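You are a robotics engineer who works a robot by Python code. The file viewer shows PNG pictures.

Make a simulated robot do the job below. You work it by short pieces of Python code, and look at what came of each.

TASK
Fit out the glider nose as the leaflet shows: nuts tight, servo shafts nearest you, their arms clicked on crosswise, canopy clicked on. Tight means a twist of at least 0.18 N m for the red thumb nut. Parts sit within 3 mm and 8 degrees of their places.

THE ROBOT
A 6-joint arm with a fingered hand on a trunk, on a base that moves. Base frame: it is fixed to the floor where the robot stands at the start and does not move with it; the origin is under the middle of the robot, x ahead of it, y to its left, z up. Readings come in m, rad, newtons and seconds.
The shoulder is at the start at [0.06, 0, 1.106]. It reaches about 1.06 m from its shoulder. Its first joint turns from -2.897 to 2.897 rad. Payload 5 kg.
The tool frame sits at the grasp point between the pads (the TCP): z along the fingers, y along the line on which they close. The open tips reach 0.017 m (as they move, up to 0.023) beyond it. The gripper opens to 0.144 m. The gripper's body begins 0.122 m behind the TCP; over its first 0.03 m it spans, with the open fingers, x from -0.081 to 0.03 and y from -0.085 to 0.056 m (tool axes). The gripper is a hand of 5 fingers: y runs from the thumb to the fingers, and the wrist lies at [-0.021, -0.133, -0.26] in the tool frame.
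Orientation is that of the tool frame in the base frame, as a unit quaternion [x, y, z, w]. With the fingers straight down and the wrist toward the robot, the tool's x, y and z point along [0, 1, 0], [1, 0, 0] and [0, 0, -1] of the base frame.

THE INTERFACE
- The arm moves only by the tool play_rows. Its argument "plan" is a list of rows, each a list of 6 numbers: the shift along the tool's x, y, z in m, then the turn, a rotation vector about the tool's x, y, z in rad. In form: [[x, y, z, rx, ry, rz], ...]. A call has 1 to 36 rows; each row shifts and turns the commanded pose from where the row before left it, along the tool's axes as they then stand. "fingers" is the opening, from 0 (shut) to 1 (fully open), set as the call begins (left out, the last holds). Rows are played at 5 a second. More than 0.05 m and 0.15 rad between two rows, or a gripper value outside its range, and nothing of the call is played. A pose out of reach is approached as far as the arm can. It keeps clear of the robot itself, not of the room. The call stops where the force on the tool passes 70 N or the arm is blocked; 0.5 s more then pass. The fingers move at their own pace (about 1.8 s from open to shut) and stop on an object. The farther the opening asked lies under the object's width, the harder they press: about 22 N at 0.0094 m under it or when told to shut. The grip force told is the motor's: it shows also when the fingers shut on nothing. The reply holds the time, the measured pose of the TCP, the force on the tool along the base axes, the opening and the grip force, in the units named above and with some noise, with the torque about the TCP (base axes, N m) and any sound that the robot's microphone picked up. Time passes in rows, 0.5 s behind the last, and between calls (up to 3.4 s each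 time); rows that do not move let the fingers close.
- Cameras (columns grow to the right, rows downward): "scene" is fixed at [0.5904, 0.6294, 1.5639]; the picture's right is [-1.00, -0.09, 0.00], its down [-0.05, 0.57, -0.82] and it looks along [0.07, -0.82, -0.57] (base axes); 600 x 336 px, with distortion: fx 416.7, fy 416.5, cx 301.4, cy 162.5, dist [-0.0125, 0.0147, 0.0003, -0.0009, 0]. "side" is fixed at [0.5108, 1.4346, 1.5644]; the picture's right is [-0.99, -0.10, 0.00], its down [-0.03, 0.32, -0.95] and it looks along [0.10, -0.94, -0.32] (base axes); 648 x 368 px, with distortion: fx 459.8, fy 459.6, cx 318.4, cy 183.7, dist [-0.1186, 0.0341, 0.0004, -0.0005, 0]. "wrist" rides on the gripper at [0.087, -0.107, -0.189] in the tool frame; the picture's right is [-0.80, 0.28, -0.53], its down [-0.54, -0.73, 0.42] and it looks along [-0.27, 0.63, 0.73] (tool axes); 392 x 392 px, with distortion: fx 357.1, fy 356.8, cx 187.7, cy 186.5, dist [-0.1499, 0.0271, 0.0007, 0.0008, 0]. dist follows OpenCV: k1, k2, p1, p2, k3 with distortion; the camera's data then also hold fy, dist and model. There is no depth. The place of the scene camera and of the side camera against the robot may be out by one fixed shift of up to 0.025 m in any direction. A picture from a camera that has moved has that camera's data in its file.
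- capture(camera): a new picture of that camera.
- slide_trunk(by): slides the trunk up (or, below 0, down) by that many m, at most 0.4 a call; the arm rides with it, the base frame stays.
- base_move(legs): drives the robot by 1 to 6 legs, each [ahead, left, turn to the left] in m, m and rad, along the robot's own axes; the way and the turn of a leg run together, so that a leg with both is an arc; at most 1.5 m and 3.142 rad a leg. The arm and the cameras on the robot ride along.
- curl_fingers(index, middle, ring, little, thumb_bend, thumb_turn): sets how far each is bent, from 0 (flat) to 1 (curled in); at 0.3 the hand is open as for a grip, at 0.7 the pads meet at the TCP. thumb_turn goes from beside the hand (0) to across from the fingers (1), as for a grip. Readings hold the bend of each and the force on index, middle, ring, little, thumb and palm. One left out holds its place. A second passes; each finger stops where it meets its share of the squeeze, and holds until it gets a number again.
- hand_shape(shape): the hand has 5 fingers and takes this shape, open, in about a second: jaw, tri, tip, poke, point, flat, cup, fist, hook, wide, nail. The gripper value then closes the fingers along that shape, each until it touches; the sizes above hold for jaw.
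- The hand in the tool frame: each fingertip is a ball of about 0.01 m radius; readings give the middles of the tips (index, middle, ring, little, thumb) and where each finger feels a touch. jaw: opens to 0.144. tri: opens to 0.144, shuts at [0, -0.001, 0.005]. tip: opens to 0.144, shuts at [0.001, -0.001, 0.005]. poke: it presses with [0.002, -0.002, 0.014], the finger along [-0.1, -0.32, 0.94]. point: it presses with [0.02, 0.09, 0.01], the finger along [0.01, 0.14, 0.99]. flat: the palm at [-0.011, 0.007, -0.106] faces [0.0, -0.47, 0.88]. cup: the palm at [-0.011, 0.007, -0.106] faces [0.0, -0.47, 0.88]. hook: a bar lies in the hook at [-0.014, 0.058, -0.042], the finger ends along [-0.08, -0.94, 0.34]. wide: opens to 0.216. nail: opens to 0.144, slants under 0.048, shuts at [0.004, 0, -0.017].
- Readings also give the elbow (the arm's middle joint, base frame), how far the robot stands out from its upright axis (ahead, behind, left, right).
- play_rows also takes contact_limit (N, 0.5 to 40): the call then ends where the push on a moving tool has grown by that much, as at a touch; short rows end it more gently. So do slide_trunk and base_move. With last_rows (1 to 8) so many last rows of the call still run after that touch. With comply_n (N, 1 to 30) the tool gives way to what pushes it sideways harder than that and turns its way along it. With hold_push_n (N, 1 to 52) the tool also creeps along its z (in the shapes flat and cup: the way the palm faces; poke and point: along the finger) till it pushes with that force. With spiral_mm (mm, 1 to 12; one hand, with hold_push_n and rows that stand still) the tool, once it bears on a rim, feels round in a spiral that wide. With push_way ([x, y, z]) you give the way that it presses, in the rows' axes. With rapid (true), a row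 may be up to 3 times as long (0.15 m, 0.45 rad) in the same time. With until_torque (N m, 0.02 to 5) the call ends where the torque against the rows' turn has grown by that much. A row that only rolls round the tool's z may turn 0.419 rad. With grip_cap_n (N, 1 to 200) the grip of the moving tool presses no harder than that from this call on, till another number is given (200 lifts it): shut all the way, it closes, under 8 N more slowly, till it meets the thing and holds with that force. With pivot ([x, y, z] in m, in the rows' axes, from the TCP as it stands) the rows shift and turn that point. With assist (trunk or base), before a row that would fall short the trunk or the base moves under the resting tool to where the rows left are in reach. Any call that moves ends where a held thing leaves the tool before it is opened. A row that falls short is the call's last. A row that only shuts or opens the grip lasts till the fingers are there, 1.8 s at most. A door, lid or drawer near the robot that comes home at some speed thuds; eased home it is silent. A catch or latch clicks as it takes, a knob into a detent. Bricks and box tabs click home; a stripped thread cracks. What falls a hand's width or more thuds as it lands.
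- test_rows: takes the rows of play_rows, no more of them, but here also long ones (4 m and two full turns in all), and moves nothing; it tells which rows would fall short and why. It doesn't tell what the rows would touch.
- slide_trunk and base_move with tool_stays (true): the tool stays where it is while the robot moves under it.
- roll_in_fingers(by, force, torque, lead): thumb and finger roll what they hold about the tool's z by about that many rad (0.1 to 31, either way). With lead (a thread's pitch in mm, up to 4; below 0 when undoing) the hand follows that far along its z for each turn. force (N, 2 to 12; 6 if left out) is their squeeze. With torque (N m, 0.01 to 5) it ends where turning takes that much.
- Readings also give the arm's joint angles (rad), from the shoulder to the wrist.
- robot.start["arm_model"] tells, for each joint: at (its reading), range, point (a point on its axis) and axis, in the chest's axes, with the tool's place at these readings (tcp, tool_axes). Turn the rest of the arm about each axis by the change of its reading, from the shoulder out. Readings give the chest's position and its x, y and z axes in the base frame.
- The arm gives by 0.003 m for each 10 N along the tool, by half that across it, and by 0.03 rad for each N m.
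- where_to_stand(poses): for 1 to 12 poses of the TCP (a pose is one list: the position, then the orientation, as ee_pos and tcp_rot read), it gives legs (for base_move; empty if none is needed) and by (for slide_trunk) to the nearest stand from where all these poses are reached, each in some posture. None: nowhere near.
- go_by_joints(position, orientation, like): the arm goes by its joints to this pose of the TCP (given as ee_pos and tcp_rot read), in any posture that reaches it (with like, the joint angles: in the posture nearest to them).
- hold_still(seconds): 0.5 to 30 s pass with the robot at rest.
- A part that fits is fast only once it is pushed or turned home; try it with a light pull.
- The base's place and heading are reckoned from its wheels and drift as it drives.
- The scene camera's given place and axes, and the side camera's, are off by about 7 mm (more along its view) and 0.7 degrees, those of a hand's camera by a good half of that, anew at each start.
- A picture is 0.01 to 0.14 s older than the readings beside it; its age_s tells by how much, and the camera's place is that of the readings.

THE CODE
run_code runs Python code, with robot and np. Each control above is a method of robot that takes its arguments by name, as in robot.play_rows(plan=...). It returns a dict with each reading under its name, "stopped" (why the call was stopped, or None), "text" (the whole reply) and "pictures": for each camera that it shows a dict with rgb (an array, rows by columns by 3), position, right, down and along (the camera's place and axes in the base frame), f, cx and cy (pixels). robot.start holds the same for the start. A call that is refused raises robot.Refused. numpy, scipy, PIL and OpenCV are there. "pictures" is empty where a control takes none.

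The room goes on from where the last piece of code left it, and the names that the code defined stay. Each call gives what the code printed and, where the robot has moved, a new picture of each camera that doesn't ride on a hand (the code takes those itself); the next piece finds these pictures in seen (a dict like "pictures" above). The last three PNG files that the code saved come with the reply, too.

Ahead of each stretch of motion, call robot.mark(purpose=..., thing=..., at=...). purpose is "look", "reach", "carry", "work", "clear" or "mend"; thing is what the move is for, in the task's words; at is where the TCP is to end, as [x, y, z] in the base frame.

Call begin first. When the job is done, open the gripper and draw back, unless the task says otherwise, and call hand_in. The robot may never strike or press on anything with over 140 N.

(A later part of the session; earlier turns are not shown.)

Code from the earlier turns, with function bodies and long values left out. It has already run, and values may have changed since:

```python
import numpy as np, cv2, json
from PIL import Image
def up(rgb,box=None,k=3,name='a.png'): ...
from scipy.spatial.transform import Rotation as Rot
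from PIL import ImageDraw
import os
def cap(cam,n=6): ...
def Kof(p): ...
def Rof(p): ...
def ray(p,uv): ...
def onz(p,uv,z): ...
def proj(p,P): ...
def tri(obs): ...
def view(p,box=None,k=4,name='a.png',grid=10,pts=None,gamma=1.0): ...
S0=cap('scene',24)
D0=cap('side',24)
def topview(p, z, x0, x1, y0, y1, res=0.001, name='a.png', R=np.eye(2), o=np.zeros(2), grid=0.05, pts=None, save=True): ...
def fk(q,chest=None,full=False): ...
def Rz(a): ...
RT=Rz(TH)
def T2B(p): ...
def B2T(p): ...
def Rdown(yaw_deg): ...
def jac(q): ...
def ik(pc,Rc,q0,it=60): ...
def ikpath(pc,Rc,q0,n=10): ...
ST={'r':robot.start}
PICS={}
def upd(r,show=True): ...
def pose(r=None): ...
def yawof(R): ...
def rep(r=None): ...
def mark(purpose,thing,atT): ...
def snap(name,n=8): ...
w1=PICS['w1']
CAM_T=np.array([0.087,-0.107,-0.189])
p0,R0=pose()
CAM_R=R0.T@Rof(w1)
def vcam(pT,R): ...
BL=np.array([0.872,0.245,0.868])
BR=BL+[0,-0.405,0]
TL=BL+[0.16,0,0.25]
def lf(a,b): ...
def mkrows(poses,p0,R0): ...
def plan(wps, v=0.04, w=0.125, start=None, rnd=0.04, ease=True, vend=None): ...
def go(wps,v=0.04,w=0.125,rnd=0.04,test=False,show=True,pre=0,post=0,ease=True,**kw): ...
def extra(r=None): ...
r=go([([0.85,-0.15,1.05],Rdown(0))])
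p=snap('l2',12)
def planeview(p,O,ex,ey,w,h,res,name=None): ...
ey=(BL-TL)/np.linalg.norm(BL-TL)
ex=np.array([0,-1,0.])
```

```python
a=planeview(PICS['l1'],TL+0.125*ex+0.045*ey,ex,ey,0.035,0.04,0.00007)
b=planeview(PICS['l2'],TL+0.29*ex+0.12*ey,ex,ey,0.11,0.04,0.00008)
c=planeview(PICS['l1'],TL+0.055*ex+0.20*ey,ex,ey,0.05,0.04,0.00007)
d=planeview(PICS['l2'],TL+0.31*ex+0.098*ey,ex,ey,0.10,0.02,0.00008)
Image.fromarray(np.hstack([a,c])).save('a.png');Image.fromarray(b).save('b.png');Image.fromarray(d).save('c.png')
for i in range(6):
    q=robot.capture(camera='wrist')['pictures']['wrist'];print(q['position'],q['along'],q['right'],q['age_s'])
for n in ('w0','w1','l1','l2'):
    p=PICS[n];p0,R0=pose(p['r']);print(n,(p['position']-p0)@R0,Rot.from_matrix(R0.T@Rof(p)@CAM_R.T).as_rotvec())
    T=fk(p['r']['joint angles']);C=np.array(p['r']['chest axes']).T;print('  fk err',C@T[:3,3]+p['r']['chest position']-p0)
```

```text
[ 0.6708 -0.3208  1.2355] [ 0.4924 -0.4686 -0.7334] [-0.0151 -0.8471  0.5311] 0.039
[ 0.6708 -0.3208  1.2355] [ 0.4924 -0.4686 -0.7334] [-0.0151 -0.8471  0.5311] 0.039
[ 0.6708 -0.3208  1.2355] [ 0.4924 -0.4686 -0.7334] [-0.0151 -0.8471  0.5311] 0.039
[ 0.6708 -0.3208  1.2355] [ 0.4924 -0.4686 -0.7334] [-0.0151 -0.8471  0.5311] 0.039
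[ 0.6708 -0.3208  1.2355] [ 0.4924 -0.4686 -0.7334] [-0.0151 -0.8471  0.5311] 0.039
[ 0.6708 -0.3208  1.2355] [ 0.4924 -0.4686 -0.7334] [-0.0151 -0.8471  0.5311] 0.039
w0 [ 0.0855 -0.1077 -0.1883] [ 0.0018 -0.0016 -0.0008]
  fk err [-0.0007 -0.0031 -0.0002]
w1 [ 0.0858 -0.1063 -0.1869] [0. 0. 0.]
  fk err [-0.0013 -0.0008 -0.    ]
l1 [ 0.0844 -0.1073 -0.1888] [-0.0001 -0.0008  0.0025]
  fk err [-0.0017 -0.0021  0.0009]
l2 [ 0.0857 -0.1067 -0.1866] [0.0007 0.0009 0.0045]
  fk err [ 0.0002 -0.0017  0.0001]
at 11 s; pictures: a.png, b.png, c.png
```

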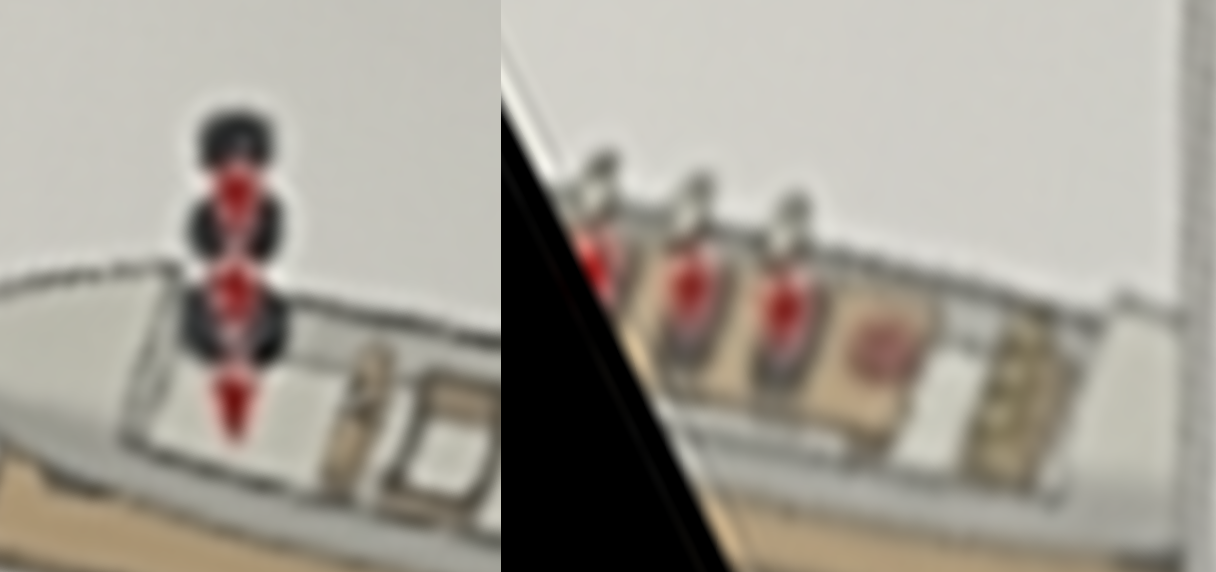

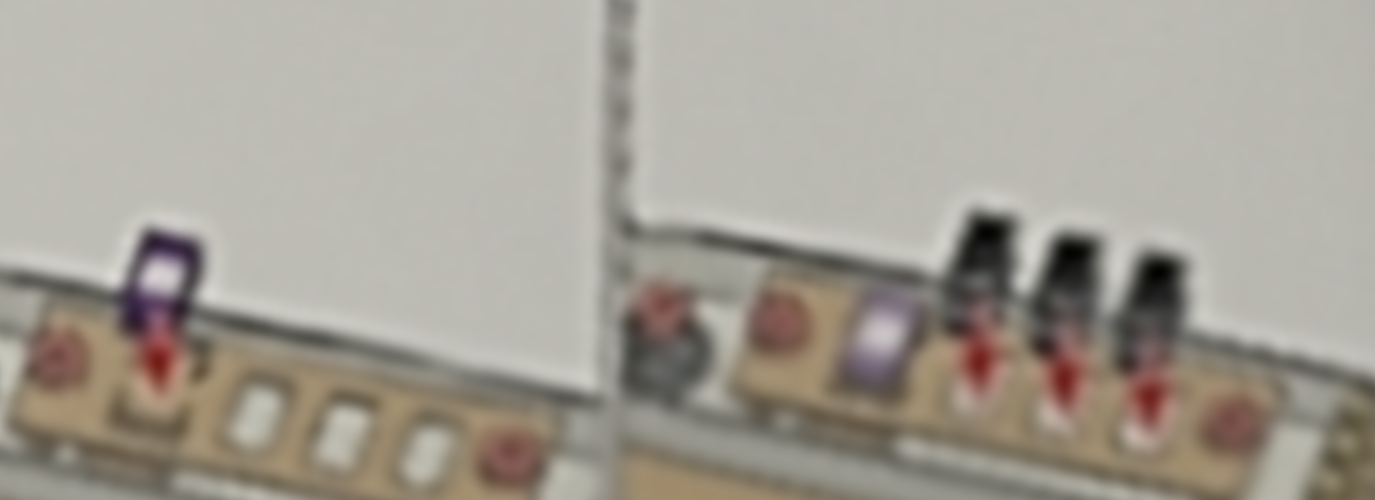

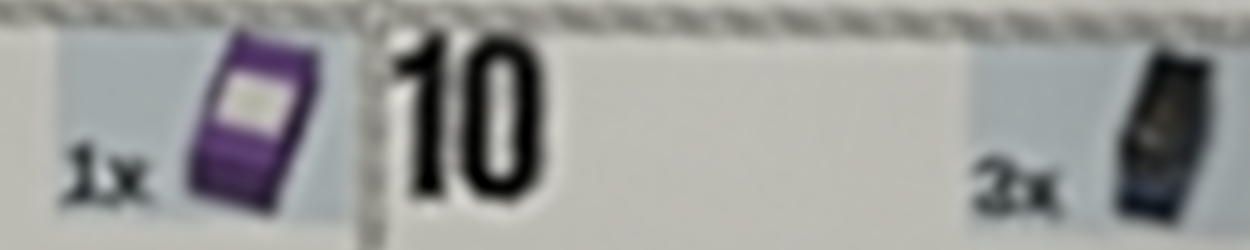

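```python
LOG=[]
CAM_T=np.array([0.0855,-0.107,-0.1878])
CAM_R=Rot.from_rotvec([0.0006,-0.0004,0.0015]).as_matrix()@CAM_R
def campose(p):
    R=Rof(p)@CAM_R.T; return np.array(p['position'])-R@CAM_T,R
_pose_r=pose
def rpose(r=None):
    r=r or ST['r']; return np.array(r['ee_pos'],float),Rot.from_quat(r['tcp_rot']).as_matrix()
def pose(r=None):
    if r is not None: return rpose(r)
    return ST['pose']
def upd(r,show=True):
    ST['r']=r
    c=robot.capture(camera='wrist')['pictures']['wrist'];ST['pose']=campose(c)
    LOG.append((rpose(r),(np.array(c['position']),Rof(c)),r['joint angles']))
    if show: rep(r)
    return r
def rep(r=None):
    r=r or ST['r'];p,R=ST['pose']
    print('t%.1f T'%r['t'],B2T(p),'(ee',(1000*(B2T(r['ee_pos'])-B2T(p))).round(1),') yaw %.1f'%yawof(R),'z',B2T(R[:,2])[:2].round(3),'F',B2T(r['ft_force']).round(1),'Tq',B2T(r['ft_torque']).round(2),'w',r['grip_width'],'gf',r['gripper_force'],'ff',r.get('finger forces'),'STOP:'+str(r['stopped']) if r['stopped'] else '')
    keys=('t:','ee_pos','tcp_rot','ft_','grip_width','gripper_force','shape','bend','finger forces','fingertips','joint angles','elbow','trunk travel','robot x','stands out','chest ','joints allow')
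    e=[l for l in r['text'].split('\n') if not l.startswith(keys)]
    if e: print('   ',e)
upd(ST['r'])
mark('reach','large ballast disc',[0.757,-0.30,0.88])
r=go([([0.72,-0.30,1.02],Rdown(0))],fingers=0.42);print(r['fingertips'])
p=snap('a1');view(p,None,3,'a.png',20)
```

```text
t10.8 T [ 0.8472 -0.1508  1.0473] (ee [-0.  -0.2  1.3] ) yaw -0.1 z [-0.002  0.002] F [-0.3 -0.3  0.5] Tq [ 0.03 -0.04 -0.02] w 0.0523 gf 0.2 ff [0.1, 0.0, 0.0, 0.0, 0.0, 0.0] 
t12.9 T [ 0.7212 -0.2974  1.0211] (ee [-0.  -0.9 -1.8] ) yaw 0.0 z [ 0.001 -0.   ] F [-0.1 -0.3 -0.4] Tq [ 0.01 -0.01  0.02] w 0.0606 gf 0.1 ff [0.0, 0.0, 0.0, 0.0, 0.0, 0.1] 
[[0.0005, 0.0403, -0.0051], [-0.0126, -0.0056, -0.0666], [-0.0348, -0.01, -0.0784], [-0.0502, -0.0124, -0.0863], [0.0, -0.0424, -0.0057]]
at 13 s; pictures: scene, side, a.png
```

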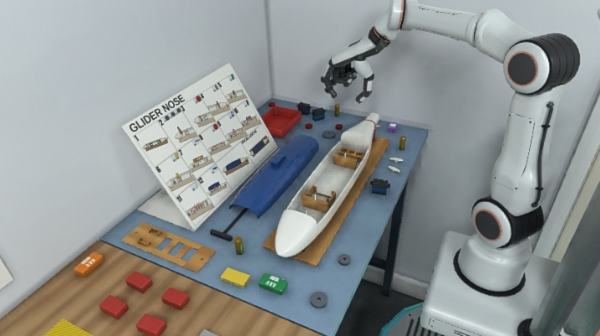

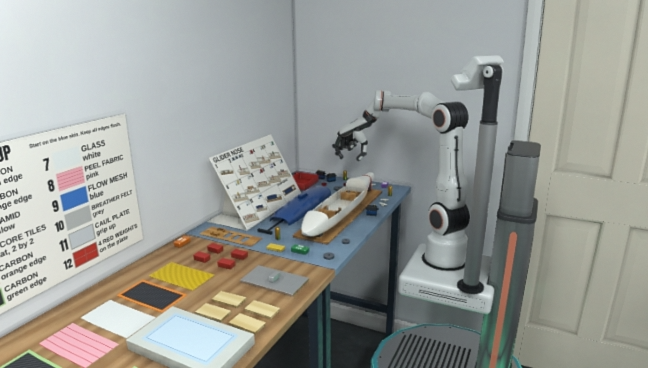

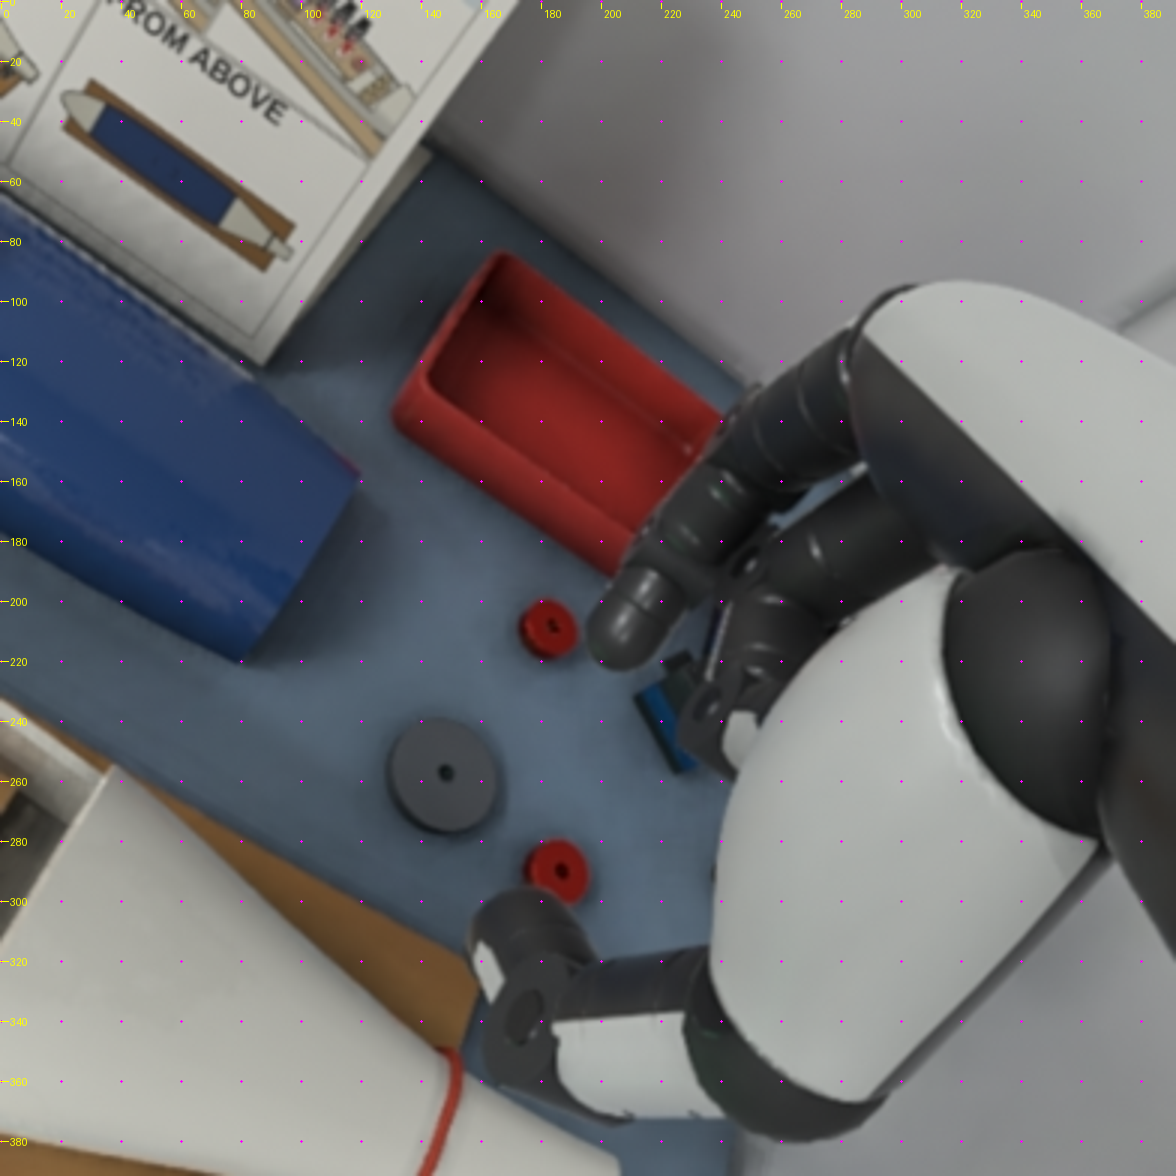

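```python
for i in range(3):
    r=upd(robot.hold_still(seconds=0.5));print(r['joint angles'],r['chest position'])
p2=snap('a1b')
sh=cv2.phaseCorrelate(cv2.cvtColor(PICS['a1']['rgbf'],cv2.COLOR_RGB2GRAY)[0:280,0:190],cv2.cvtColor(p2['rgbf'],cv2.COLOR_RGB2GRAY)[0:280,0:190]);print(sh)
print(PICS['a1']['position'],p2['position'],PICS['a1']['along'],p2['along'])
```

```text
t13.4 T [ 0.7213 -0.2974  1.0214] (ee [-0.1 -0.9 -2. ] ) yaw 0.0 z [ 0.001 -0.001] F [ 0.4 -1.3 -0.7] Tq [ 0.    0.   -0.01] w 0.0606 gf 0.0 ff [0.0, 0.0, 0.1, 0.0, 0.0, 0.1] 
    ['mean force: [0.45, 0.17, 0.29]']
[0.642, -0.016, 0.0, 1.682, 0.14, 1.148, -1.115] [0.1423, -0.1079, 0.9273]
t13.9 T [ 0.7213 -0.2974  1.0214] (ee [-0.1 -0.9 -2. ] ) yaw 0.0 z [ 0.001 -0.001] F [-1.1 -1.1  0.2] Tq [-0.01  0.01  0.  ] w 0.0606 gf 0.1 ff [0.0, 0.1, 0.0, 0.0, 0.0, 0.1] 
    ['mean force: [-0.48, -0.14, -0.04]']
[0.642, -0.016, 0.0, 1.682, 0.14, 1.148, -1.115] [0.1423, -0.1079, 0.9273]
t14.4 T [ 0.7213 -0.2974  1.0214] (ee [-0.  -0.9 -2. ] ) yaw 0.0 z [ 0.001 -0.001] F [-0.1  0.2  0.7] Tq [-0.04  0.02  0.03] w 0.0606 gf 0.0 ff [0.1, 0.0, 0.1, 0.0, 0.0, 0.0] 
    ['mean force: [-0.01, 0.67, 0.06]']
[0.642, -0.016, 0.0, 1.682, 0.14, 1.148, -1.115] [0.1423, -0.1079, 0.9273]
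((-0.08775420910404819, 0.10588315168266149), 0.9946487952989561)
[ 0.5009 -0.4135  1.2088] [ 0.5009 -0.4135  1.209 ] [ 0.495  -0.4698 -0.731 ] [ 0.4951 -0.47   -0.7308]
at 14 s; pictures: scene, side
```

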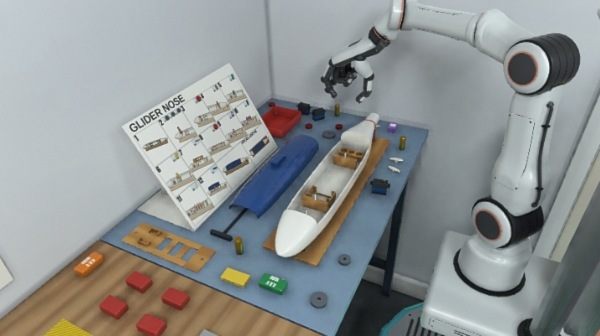

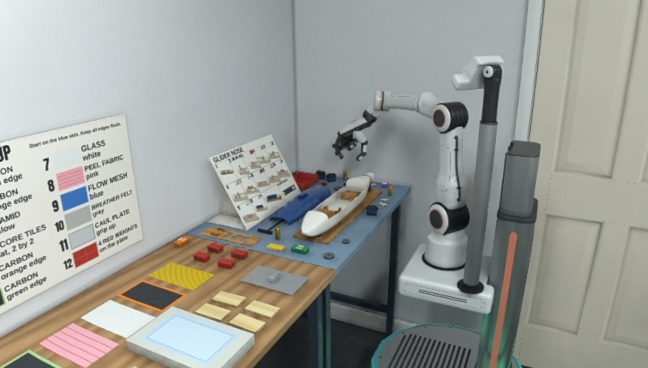

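```python
from scipy.optimize import least_squares
def handmask():
    m=np.ones((392,392),np.uint8)
    cv2.fillPoly(m,[np.array([(392,120),(320,88),(295,90),(245,122),(190,165),(188,215),(215,228),(225,270),(228,300),(190,280),(155,280),(150,330),(120,392),(392,392)])],0)
    return m
HM=handmask()
def planematch(pa,pb,O,ex,ey,w,h,res=0.0005,win=14,srch=14,mask_a=HM,mask_b=HM,thr=0.85):
    out=[];ims=[];ms=[]
    xs=np.arange(0,w,res);ys=np.arange(0,h,res);X,Y=np.meshgrid(xs,ys);P=(np.array(O)+X.ravel()[:,None]*ex+Y.ravel()[:,None]*ey)@RT.T
    for p,mk in ((pa,mask_a),(pb,mask_b)):
        uv=proj(p,P).reshape(len(ys),len(xs),2).astype(np.float32)
        Xc=(P-p['position'])@Rof(p);bad=((Xc[:,2]<0.02)|(np.hypot(Xc[:,0],Xc[:,1])>1.1*Xc[:,2])).reshape(uv.shape[:2]);uv[bad]=-10
        ims.append(cv2.remap(cv2.cvtColor(p['rgbf'],cv2.COLOR_RGB2GRAY),uv[...,0],uv[...,1],cv2.INTER_CUBIC))
        ms.append(cv2.remap(mk if mk is not None else np.ones(p['rgb'].shape[:2],np.uint8),uv[...,0],uv[...,1],cv2.INTER_NEAREST))
    m=cv2.erode(ms[0]&ms[1],np.ones((2*(win+4)+1,)*2,np.uint8));e=win+srch+1;m[:e]=0;m[-e:]=0;m[:,:e]=0;m[:,-e:]=0
    c=cv2.goodFeaturesToTrack(cv2.GaussianBlur(ims[0],(0,0),1.5),60,0.05,win*1.3,mask=m,blockSize=11)
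    if c is None: return out
    for x,y in c[:,0].astype(int):
        t=ims[0][y-win:y+win+1,x-win:x+win+1];s=ims[1][y-win-srch:y+win+srch+1,x-win-srch:x+win+srch+1]
        n=cv2.matchTemplate(s,t,cv2.TM_CCOEFF_NORMED);j,i=np.unravel_index(n.argmax(),n.shape)
        if n.max()<thr or not(0<i<2*srch and 0<j<2*srch): continue
        A=np.array([[1,a,b,a*a,a*b,b*b] for b in(-1,0,1) for a in(-1,0,1)],float);k=np.linalg.lstsq(A,n[j-1:j+2,i-1:i+2].ravel(),rcond=None)[0]
        d=-np.linalg.solve([[2*k[3],k[4]],[k[4],2*k[5]]],k[1:3])
        if np.abs(d).max()>1: continue
        f=lambda a,b:T2B(np.array(O)+a*res*ex+b*res*ey)
        out.append((proj(pa,f(x,y))[0],proj(pb,f(x+i-srch+d[0],y+j-srch+d[1]))[0]))
    return out
MATCH={}
for a,b in (('l1','l2'),('l2','a1'),('w1','l1'),('l1','a1')):
    MATCH[a,b]=planematch(PICS[a],PICS[b],TL,ex,ey,0.41,0.30,srch=24);print(a,b,len(MATCH[a,b]))
def withpose(p,src,he):
    if src=='cam': t,R=campose(p)
    elif src=='ee': t,R=rpose(p['r'])
    elif src=='fk':
        T=fk(p['r']['joint angles']);C=np.array(p['r']['chest axes']).T;t=C@T[:3,3]+p['r']['chest position'];R=C@T[:3,:3]
    C=R@CAM_R@Rot.from_rotvec(he[3:]).as_matrix();q=dict(p);q.update(position=t+R@(CAM_T+he[:3]),right=C[:,0],down=C[:,1],along=C[:,2]);return q
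for src in ('cam','ee','fk'):
    def res(x):
        he=np.r_[0,0,0,x[:3]];n=T2B([np.cos(x[3])*np.cos(x[4]),np.cos(x[3])*np.sin(x[4]),np.sin(x[3])]);out=[]
        for (a,b),m in MATCH.items():
            pa=withpose(PICS[a],src,he);pb=withpose(PICS[b],src,he)
            for ua,ub in m:
                o,d=ray(pa,ua);X=o+d*(x[5]-n@o)/(n@d);out+=list(proj(pb,X)[0]-ub)
        return np.array(out)
    s=least_squares(res,[0,0,0,-0.56,0,0.28],loss='soft_l1',f_scale=0.5);print(src,s.x,'rms',np.sqrt(np.mean(s.fun**2)),'med',np.median(abs(s.fun)))
```

```text
l1 l2 0
l2 a1 0
w1 l1 3
l1 a1 0
cam [-0.798   0.0893 -1.0259 -0.9742 -1.2628 -0.6121] rms 0.23428286152037575 med 0.13394195558225874
ee [ 0.0513 -0.0485 -0.0279 -0.6127  0.1773  0.2504] rms 0.2506810358909745 med 0.14374427244925414
fk [ 0.0826 -0.0504  0.0121 -0.5726  0.1872  0.3076] rms 0.24887012458334307 med 0.14246461691040224
at 14 s; pictures: none, as the robot has not moved
```

```python
l1,l2,a1=PICS['l1'],PICS['l2'],PICS['a1']
def px(x,y,k): return (x/k-0.5,y/k-0.5)
rp=lambda p,O,x,y:proj(p,T2B(O+x*0.00022*ex+y*0.00022*ey))[0]
A,e=tri([(l1,rp(l1,TL,803,437)),(l2,rp(l2,TL+0.14*ex,250,443))]);print(B2T(A),e)
B,e=tri([(l1,px(647,730,3)),(l2,px(208,377,2.5))]);print(B2T(B),e)
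C,e=tri([(a1,px(263,367,3)),(l2,px(348,683,2.5))]);print(B2T(C),e)
D,e=tri([(w1,px(415,365,2.5)),(a1,(0,0))]) 
for nm,uv in (('discL',px(446,773,3)),('nut1',px(553,625,3)),('nut2',px(561,871,3))):
    print(nm,B2T(onz(a1,uv,0.875)),B2T(onz(a1,uv,0.86)))
for nm,u1,u2 in (('discL',px(446,773,3),px(912,849,2.5)),('nut1',px(553,625,3),px(927,765,2.5)),('nut2',px(561,871,3),px(952,886,2.5))):
    X,e=tri([(a1,u1),(w1,u2)]);print(nm,B2T(X),e)
```

```text
[1.007  0.0632 1.0134] [0.0004, 0.0004]
[ 0.9602 -0.0557  0.9332] [0.0, 0.0]
[ 0.9101 -0.1848  0.858 ] [0.0002, 0.0002]
discL [ 0.7863 -0.321   0.875 ] [ 0.7941 -0.3259  0.86  ]
nut1 [ 0.8688 -0.3391  0.875 ] [ 0.8802 -0.3448  0.86  ]
nut2 [ 0.7755 -0.3766  0.875 ] [ 0.7827 -0.384   0.86  ]
discL [ 0.7989 -0.3294  0.8492] [0.0007, 0.0007]
nut1 [ 0.8854 -0.3479  0.8516] [0.001, 0.001]
nut2 [ 0.7869 -0.3889  0.85  ] [0.0006, 0.0006]
at 14 s; pictures: none, as the robot has not moved
```

```python
eyL=np.array([-0.0969,0,-0.1554]);eyL/=np.linalg.norm(eyL);TL=np.array([0.9101,0.235,0.858])-0.31*eyL
for a,b in (('l1','l2'),('l2','a1'),('w1','l1'),('l1','a1')):
    MATCH[a,b]=planematch(PICS[a],PICS[b],TL,ex,eyL,0.44,0.33,srch=12,thr=0.8);print(a,b,len(MATCH[a,b]))
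for src in ('cam','ee','fk'):
    def res(x):
        he=np.r_[0,0,0,x[:3]];n=T2B([np.cos(x[3])*np.cos(x[4]),np.cos(x[3])*np.sin(x[4]),np.sin(x[3])]);out=[]
        for (a,b),m in MATCH.items():
            pa=withpose(PICS[a],src,he);pb=withpose(PICS[b],src,he)
            for ua,ub in m:
                o,d=ray(pa,ua);X=o+d*(x[5]-n@o)/(n@d);out+=list(proj(pb,X)[0]-ub)
        return np.array(out)
    s=least_squares(res,[0,0,0,-0.56,0,0.32],loss='soft_l1',f_scale=0.5);print(src,s.x,'rms',np.sqrt(np.mean(s.fun**2)),'med',np.median(abs(s.fun)))
    i=0
    for k,m in MATCH.items():
        f=s.fun[i:i+2*len(m)].reshape(-1,2);i+=2*len(m)
        if len(m): print('  ',k,np.median(f,0),f.std(0))
```

```text
l1 l2 9
l2 a1 19
w1 l1 30
l1 a1 4
cam [-0.0033  0.0124 -0.0033 -0.525  -0.0255  0.3606] rms 0.46400858143850515 med 0.19581232727131237
   ('l1', 'l2') [ 0.8055 -0.8543] [0.1036 0.1944]
   ('l2', 'a1') [-0.6163  0.1745] [0.0858 0.0821]
   ('w1', 'l1') [-0.0271  0.0258] [0.1585 0.1355]
   ('l1', 'a1') [ 0.201  -0.7582] [0.0431 0.0183]
ee [ 0.0033  0.0043 -0.0013 -0.5105 -0.011   0.3819] rms 0.2794862420453338 med 0.17116619738050076
   ('l1', 'l2') [-0.2748 -0.6013] [0.1274 0.2598]
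   ('l2', 'a1') [0.1734 0.3427] [0.1405 0.2291]
   ('w1', 'l1') [0.0717 0.0755] [0.1674 0.163 ]
   ('l1', 'a1') [-0.2727 -0.3231] [0.0924 0.0567]
fk [-0.0004  0.0077 -0.004  -0.5204 -0.0178  0.367 ] rms 0.24546479415629988 med 0.15201723195148276
   ('l1', 'l2') [-0.4018  0.4336] [0.069 0.054]
   ('l2', 'a1') [ 0.3197 -0.1385] [0.0501 0.0705]
   ('w1', 'l1') [ 0.0245 -0.0104] [0.1499 0.1397]
   ('l1', 'a1') [-0.0582  0.3884] [0.0566 0.0399]
at 14 s; pictures: none, as the robot has not moved
```

```python
def toolcam(he=np.zeros(6)):
    C=CAM_R@Rot.from_rotvec(he[3:]).as_matrix();q={k:w1[k] for k in('f','fy','cx','cy','dist')};q.update(position=CAM_T+he[:3],right=C[:,0],down=C[:,1],along=C[:,2]);return q
TC=toolcam()
def circ3(p,c,r,n=60):
    d=np.array(c)-p['position'];L=np.linalg.norm(d);d/=L;a=np.cross(d,[0,0.3,1]);a/=np.linalg.norm(a);b=np.cross(d,a);t=np.linspace(0,2*np.pi,n)
    return proj(p,np.array(c)+r*(np.outer(np.cos(t),a)+np.outer(np.sin(t),b)))
def overlay(p,box,k,curves,name,gamma=0.7,grid=10,pts=None):
    view(p,box,k,name,grid,pts,gamma);im=Image.open(name);d=ImageDraw.Draw(im)
    for c in curves: 
        for u,v in c: X,Y=(u-box[0]+.5)*k,(v-box[1]+.5)*k;d.rectangle([X-.5,Y-.5,X+.5,Y+.5],fill=(0,255,0))
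    im.save(name)
ims=[]
for n in ('w1','l1','a1'):
    p=PICS[n];ft=p['r']['fingertips'];cs=[circ3(TC,ft[i],0.009) for i in(0,4)];print(n,proj(TC,[ft[0],ft[4]]))
    overlay(p,(120,140,260,392),4.5,cs,'t.png');ims.append(np.array(Image.open('t.png')))
Image.fromarray(np.hstack(ims)).save('a.png');os.remove('t.png')
```

```text
w1 [[202.1774 169.0035]
 [136.9865 394.9584]]
l1 [[209.9888 210.1483]
 [178.2182 310.4458]]
a1 [[204.9005 210.4317]
 [168.6908 322.6877]]
at 14 s; pictures: a.png
```

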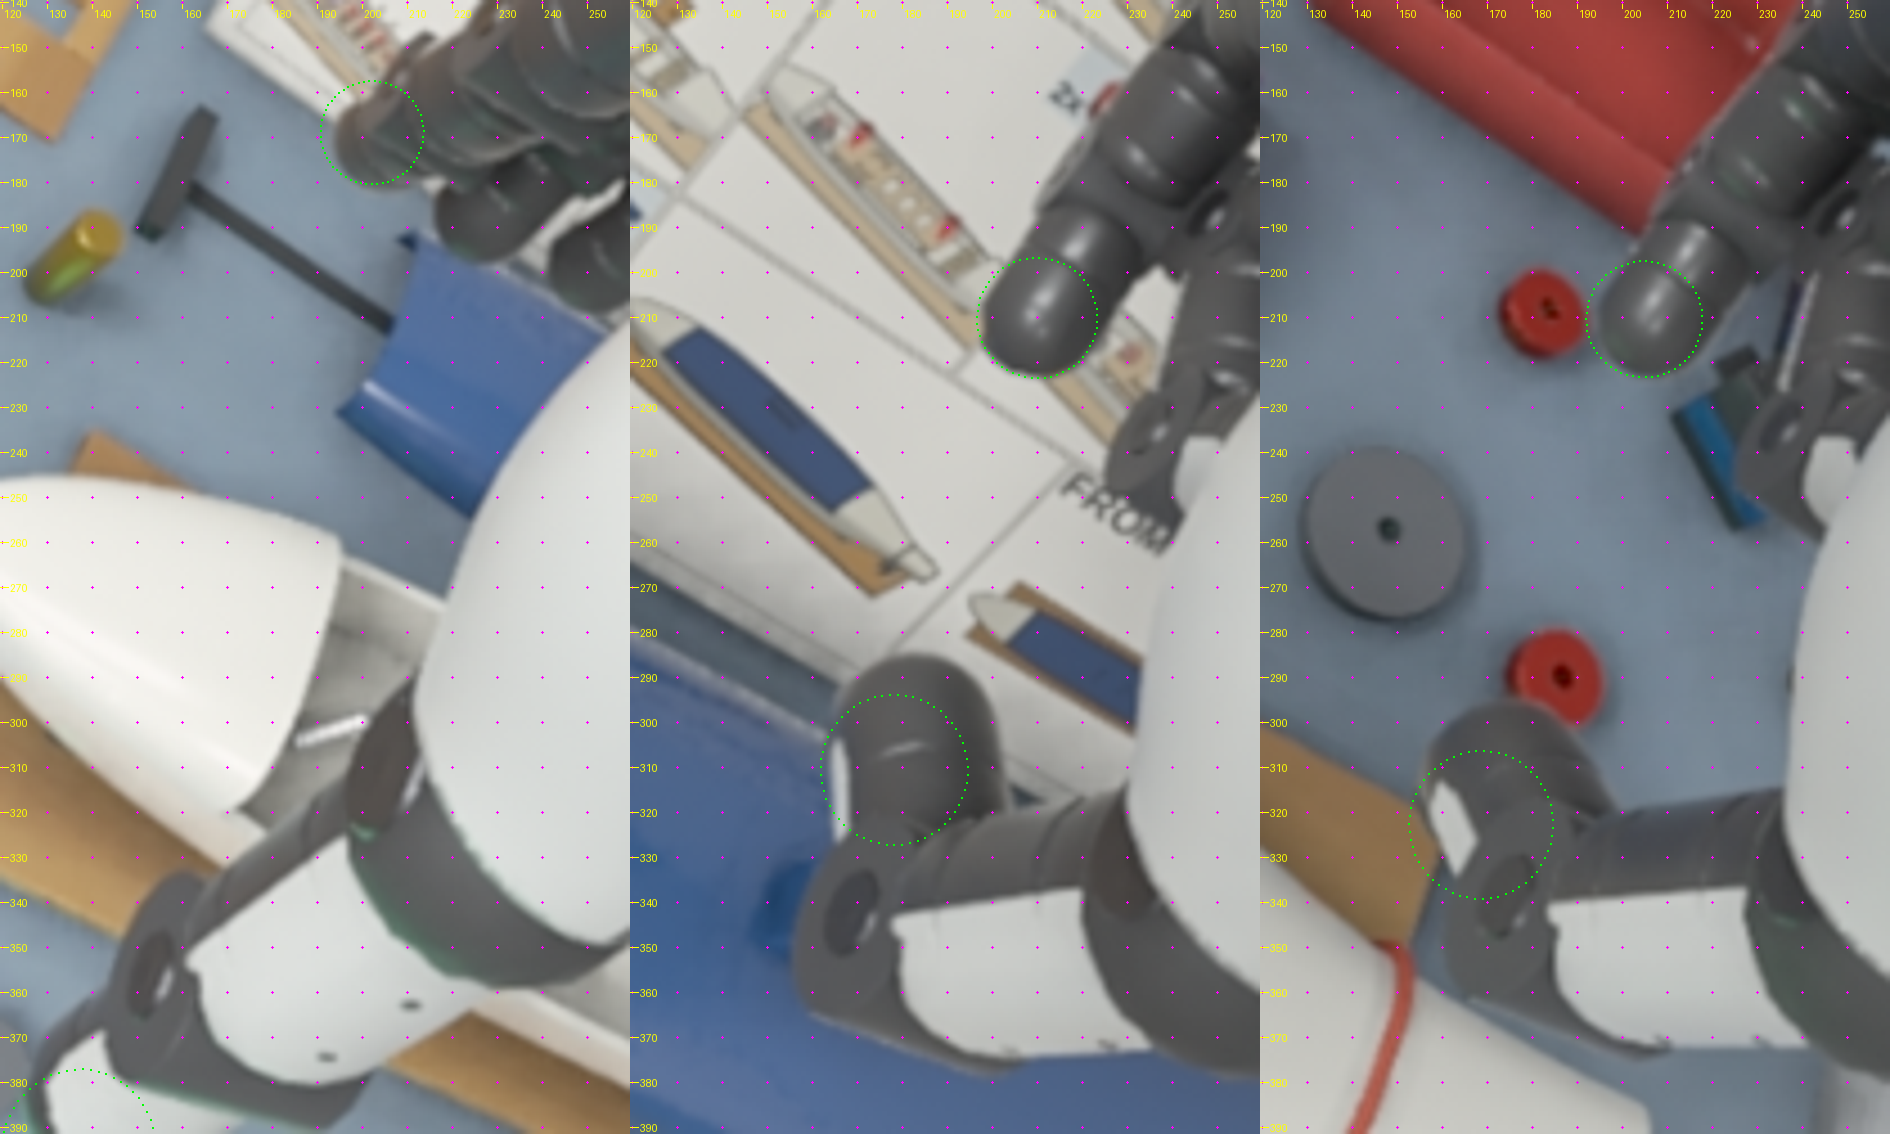

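```python
from scipy.sparse import lil_matrix
def fkpose(r):
    T=fk(r['joint angles']);C=np.array(r['chest axes']).T;U,_,Vt=np.linalg.svd(C);C=U@Vt
    return C@T[:3,3]+r['chest position'],C@T[:3,:3]
def meanR(Rs,w=None):
    U,_,Vt=np.linalg.svd(np.average(np.array(Rs),axis=0,weights=w));return U@Vt
def fused(p,r):
    a,A=campose(p);b,B=rpose(r);c,C=fkpose(r)
    return (a+b)/2,meanR([A,B])
HE=np.zeros(6)
def mkcam(t,R,he=None,base=None):
    he=HE if he is None else he
    C=R@CAM_R@Rot.from_rotvec(he[3:]).as_matrix();q=dict(base) if base else {k:w1[k] for k in('f','fy','cx','cy','dist')}
    q.update(position=t+R@(CAM_T+he[:3]),right=C[:,0],down=C[:,1],along=C[:,2]);return q
OBS={}
def ob(view_,k,o=(0,0),**pts):
    for n,(X,Y) in pts.items(): OBS[view_,n]=np.array([X/k+o[0]-0.5,Y/k+o[1]-0.5])
ob('S',7,(250,85),discL=(553,340),nut1=(411,283),nut2=(623,286),nut3=(152,130),lBR=(194,437),studR=(667,474),studF=(458,762),studN=(395,877),h1=(657,457),h2=(708,468),h3=(762,483),slugB=(1071,368),slugC=(611,139),tabBR=(153,92),tabFR=(1253,316))
ob('S',5,(100,190),discM=(1096,544),discS=(1224,344),trH1=(510,346),trH2=(181,213),trC1=(580,307),trC2=(487,413),trC3=(108,251),trC4=(213,162),lBL=(472,209),slugA=(690,243),foam1=(640,387),foam2=(752,428),foam3=(720,476),foam4=(601,433))
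ob('w1',2.5,discM=(68,816),discS=(289,943),trH1=(292,382),trH2=(401,214),trC1=(331,428),trC2=(236,366),trC3=(371,178),trC4=(441,232),lBL=(414,366),slugA=(354,481),studN=(501,749),studR=(830,921),discL=(912,849),nut1=(927,765),nut2=(952,886),h1=(847,912),h2=(846,948),foam1=(248,456),foam2=(208,533),foam3=(161,510),foam4=(206,432))
ob('a1',3,discL=(446,773),nut1=(553,625),nut2=(561,871),lBR=(263,367))
ob('l2',2.5,lBR=(348,683))
ob('l1',3,nut3=(1092,908))
ob('D',6,(190,125),discM=(833,779),discS=(935,692),trC1=(432,680),trC3=(60,650),lBL=(342,634),slugA=(525,619),slugB=(1201,369),slugC=(930,275),nut1=(804,351),tabFR=(1326,372),lBR=(665,402))
for (a,b),m in MATCH.items():
    for i,(ua,ub) in enumerate(m[::2]): OBS[a,'m%s%s%d'%(a,b,i)]=ua;OBS[b,'m%s%s%d'%(a,b,i)]=ub
FIX={'S':S0,'D':D0};PT={};CAMS={};DP={}
TIPOBS=[((0.0007,0.0365,-0.0131),(211,210)),((0.0005,0.0403,-0.0051),(206.5,210.8))]
def BA(verbose=True,show=()):
    global HE
    names=sorted({n for v,n in OBS if sum(1 for (vv,nn) in OBS if nn==n)>=2});views=sorted({v for v,n in OBS if n in names})
    base={v:(fused(PICS[v],PICS[v]['r']) if v not in FIX else None) for v in views}
    def cam(v,d,he):
        if v in FIX:
            q={k:FIX[v][k] for k in('f','fy','cx','cy','dist')};C=Rot.from_rotvec(d[3:]).as_matrix()@Rof(FIX[v]);q.update(position=FIX[v]['position']+d[:3],right=C[:,0],down=C[:,1],along=C[:,2]);return q
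        t,R=base[v];return mkcam(t+d[:3],Rot.from_rotvec(d[3:]).as_matrix()@R,he)
    c0={v:cam(v,DP.get(v,np.zeros(6)),HE) for v in views}
    X0=np.array([T2B(PT[n]) if n in PT else tri([(c0[v],OBS[v,n]) for v in views if (v,n) in OBS])[0] for n in names])
    idx={v:[i for i,n in enumerate(names) if (v,n) in OBS] for v in views};uv={v:np.array([OBS[v,names[i]] for i in idx[v]]) for v in views}
    sg={v:np.array([0.2 if names[i].startswith('m') else 0.45 for i in idx[v]])[:,None] for v in views}
    nv=len(views)
    def res(x):
        he=x[:6];D=x[6:6+6*nv].reshape(nv,6);X=x[6+6*nv:].reshape(-1,3);out=[]
        for v,d in zip(views,D):
            e=((proj(cam(v,d,he),X[idx[v]])-uv[v])/sg[v]);nr=np.linalg.norm(e,axis=1,keepdims=True);out.append((e*np.sqrt(2*(np.sqrt(1+nr**2/2.25)-1)*2.25+1e-12)/(nr+1e-6)).ravel())
            out.append(d/(np.r_[[0.02]*3,[0.015]*3] if v in FIX else np.r_[[0.0006]*3,[0.0013]*3]))
        out.append(he/np.r_[[0.003]*3,[0.005]*3])
        out.append(((proj(toolcam(he),[t for t,u in TIPOBS])-[u for t,u in TIPOBS])/2.0).ravel())
        return np.concatenate(out)
    x0=np.r_[HE,np.concatenate([DP.get(v,np.zeros(6)) for v in views]),X0.ravel()]
    Sp=lil_matrix((len(res(x0)),len(x0)),dtype=int);r_=0
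    for j,v in enumerate(views):
        for i in idx[v]:
            Sp[r_:r_+2,:6]=1;Sp[r_:r_+2,6+6*j:12+6*j]=1;Sp[r_:r_+2,6+6*nv+3*i:9+6*nv+3*i]=1;r_+=2
        Sp[r_:r_+6,6+6*j:12+6*j]=1;r_+=6
    Sp[r_:,:6]=1
    from scipy.optimize._numdiff import approx_derivative,group_columns
    Sp=Sp.tocsc();g=group_columns(Sp);x=x0
    for it in range(15):
        f=res(x);Jm=approx_derivative(res,x,abs_step=1e-7,method='2-point',sparsity=(Sp,g)).toarray();H=Jm.T@Jm
        dx=-np.linalg.solve(H+np.eye(len(x))*1,Jm.T@f);s_=1
        while s_>0.01 and (res(x+s_*dx)**2).sum()>(f**2).sum(): s_/=2
        x=x+s_*dx
        if np.abs(dx).max()<2e-5: break
    sd=np.sqrt(np.diag(np.linalg.inv(H+np.eye(len(x)))))
    HE=x[:6];X=x[6+6*nv:].reshape(-1,3)
    for j,v in enumerate(views): DP[v]=x[6+6*j:12+6*j];CAMS[v]=dict(FIX[v] if v in FIX else PICS[v]);CAMS[v].update(cam(v,DP[v],HE))
    for i,n in enumerate(names): PT[n]=B2T(X[i])
    print('HE',HE,'sd',sd[:6],'chi2',(res(x)**2).sum().round(1),'dof',len(f)-len(x))
    for i,n in enumerate(names):
        if n.startswith('m'): continue
        er={v:round(float(np.linalg.norm(proj(CAMS[v],X[i])[0]-OBS[v,n])),1) for v in views if (v,n) in OBS}
        if verbose or n in show or max(er.values())>1.5: print('%7s'%n,PT[n],(1000*sd[6+6*nv+3*i:9+6*nv+3*i]).round(1),er)
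BA();print(DP['S'],DP['D'])
```

```text
HE [ 0.0018 -0.0003  0.0013 -0.0009  0.0059 -0.0026] sd [0.0014 0.002  0.0023 0.0028 0.0024 0.0022] chi2 35.9 dof 86
  discL [ 0.7955 -0.3279  0.8559] [1.9 2.2 3.1] {'S': 0.1, 'a1': 0.0, 'w1': 0.1}
  discM [0.5563 0.2898 0.8542] [2.  2.2 5.7] {'D': 0.1, 'S': 0.3, 'w1': 0.2}
  discS [0.5482 0.1658 0.8539] [1.9 3.1 5.8] {'D': 0.0, 'S': 0.1, 'w1': 0.0}
  foam1 [0.7747 0.3016 0.8581] [3.5 2.7 5.6] {'S': 0.4, 'w1': 0.2}
  foam2 [0.7191 0.2985 0.8556] [3.1 2.6 5.7] {'S': 0.7, 'w1': 0.3}
  foam3 [0.7163 0.3268 0.8555] [3.1 2.4 5.6] {'S': 0.1, 'w1': 0.1}
  foam4 [0.7752 0.3294 0.8555] [3.6 2.5 5.6] {'S': 0.3, 'w1': 0.2}
     h1 [ 0.6864 -0.1768  0.9087] [ 1.9 27.2 19.2] {'S': 0.3, 'w1': 0.2}
     h2 [ 0.6679 -0.1917  0.8985] [ 2.  29.6 21.1] {'S': 0.0, 'w1': 0.0}
    lBL [0.9229 0.2335 0.8471] [4.3 3.6 5.3] {'D': 0.2, 'S': 0.3, 'w1': 0.3}
    lBR [ 0.9124 -0.1863  0.8545] [2.  2.  2.8] {'D': 2.0, 'S': 0.6, 'a1': 0.3, 'l2': 0.3}
   nut1 [ 0.8806 -0.3463  0.8583] [2.1 2.4 3.1] {'D': 0.4, 'S': 0.4, 'a1': 0.1, 'w1': 0.2}
   nut2 [ 0.7829 -0.3854  0.8583] [1.9 2.6 3.4] {'S': 0.2, 'a1': 0.1, 'w1': 0.1}
   nut3 [ 1.0861 -0.4533  0.852 ] [ 6.6 33.6 19.5] {'S': 0.1, 'l1': 0.0}
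  slugA [0.7795 0.2446 0.8902] [3.3 3.1 5.1] {'D': 0.2, 'S': 0.9, 'w1': 0.3}
  slugB [ 0.5531 -0.3496  0.8885] [ 3.4 14.1  8.3] {'D': 0.1, 'S': 0.0}
  slugC [ 0.8235 -0.4697  0.892 ] [ 2.5 20.7  9.9] {'D': 0.0, 'S': 0.0}
  studN [0.665  0.1209 0.9213] [2.3 4.7 6.2] {'S': 0.1, 'w1': 0.1}
  studR [ 0.6606 -0.1224  0.9387] [ 1.8 22.7 16.6] {'S': 0.3, 'w1': 0.2}
  tabFR [ 0.4992 -0.5111  0.8418] [ 4.8 17.   9.6] {'D': 0.0, 'S': 0.0}
   trC1 [0.8355 0.2644 0.8461] [3.7 3.1 5.3] {'D': 0.0, 'S': 0.3, 'w1': 0.2}
   trC2 [0.8337 0.3364 0.8476] [4.1 2.6 5.6] {'S': 0.1, 'w1': 0.0}
   trC3 [1.0649 0.3341 0.8492] [5.7 3.3 5.3] {'D': 0.0, 'S': 0.0, 'w1': 0.0}
   trC4 [1.0642 0.2634 0.8484] [5.8 4.  5.6] {'S': 0.0, 'w1': 0.0}
   trH1 [0.8469 0.3014 0.8497] [4.1 2.9 5.6] {'S': 0.2, 'w1': 0.1}
   trH2 [1.0522 0.2985 0.8483] [5.8 3.6 5.6] {'S': 0.1, 'w1': 0.0}
[ 0.0019 -0.0078  0.011   0.0056 -0.0206  0.0086] [ 0.0017 -0.0055  0.0113  0.0092 -0.0102 -0.0016]
at 14 s; pictures: none, as the robot has not moved
```

```python
R2=RT[:2,:2]
def top(p,z,u0,u1,v0,v1,res=0.0005,name='a.png',grid=0.02,pts=None,gamma=0.8):
    if isinstance(p,str): p=CAMS[p] if p in CAMS else wc(p)
    q=dict(p);q['rgb']=np.clip(255*(p['rgbf']/255)**gamma,0,255).astype(np.uint8)
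    return topview(q,z,u0,u1,v0,v1,res,name,R=R2,grid=grid,pts=pts)
def wc(n):
    p=PICS[n];return mkcam(*fused(p,p['r']),base=p)
top('S',0.847,0.46,1.14,-0.56,0.40,0.0007,'a.png',0.05)
top('a1',0.855,0.62,1.0,-0.48,-0.18,0.0004,'b.png')
A=top('S',0.915,0.58,0.76,-0.3,0.28,0.0004,None);B=top('w1',0.915,0.58,0.76,-0.3,0.28,0.0004,None)
Image.fromarray(np.vstack([A,B])).save('c.png')
```

```text
at 14 s; pictures: a.png, b.png, c.png
```

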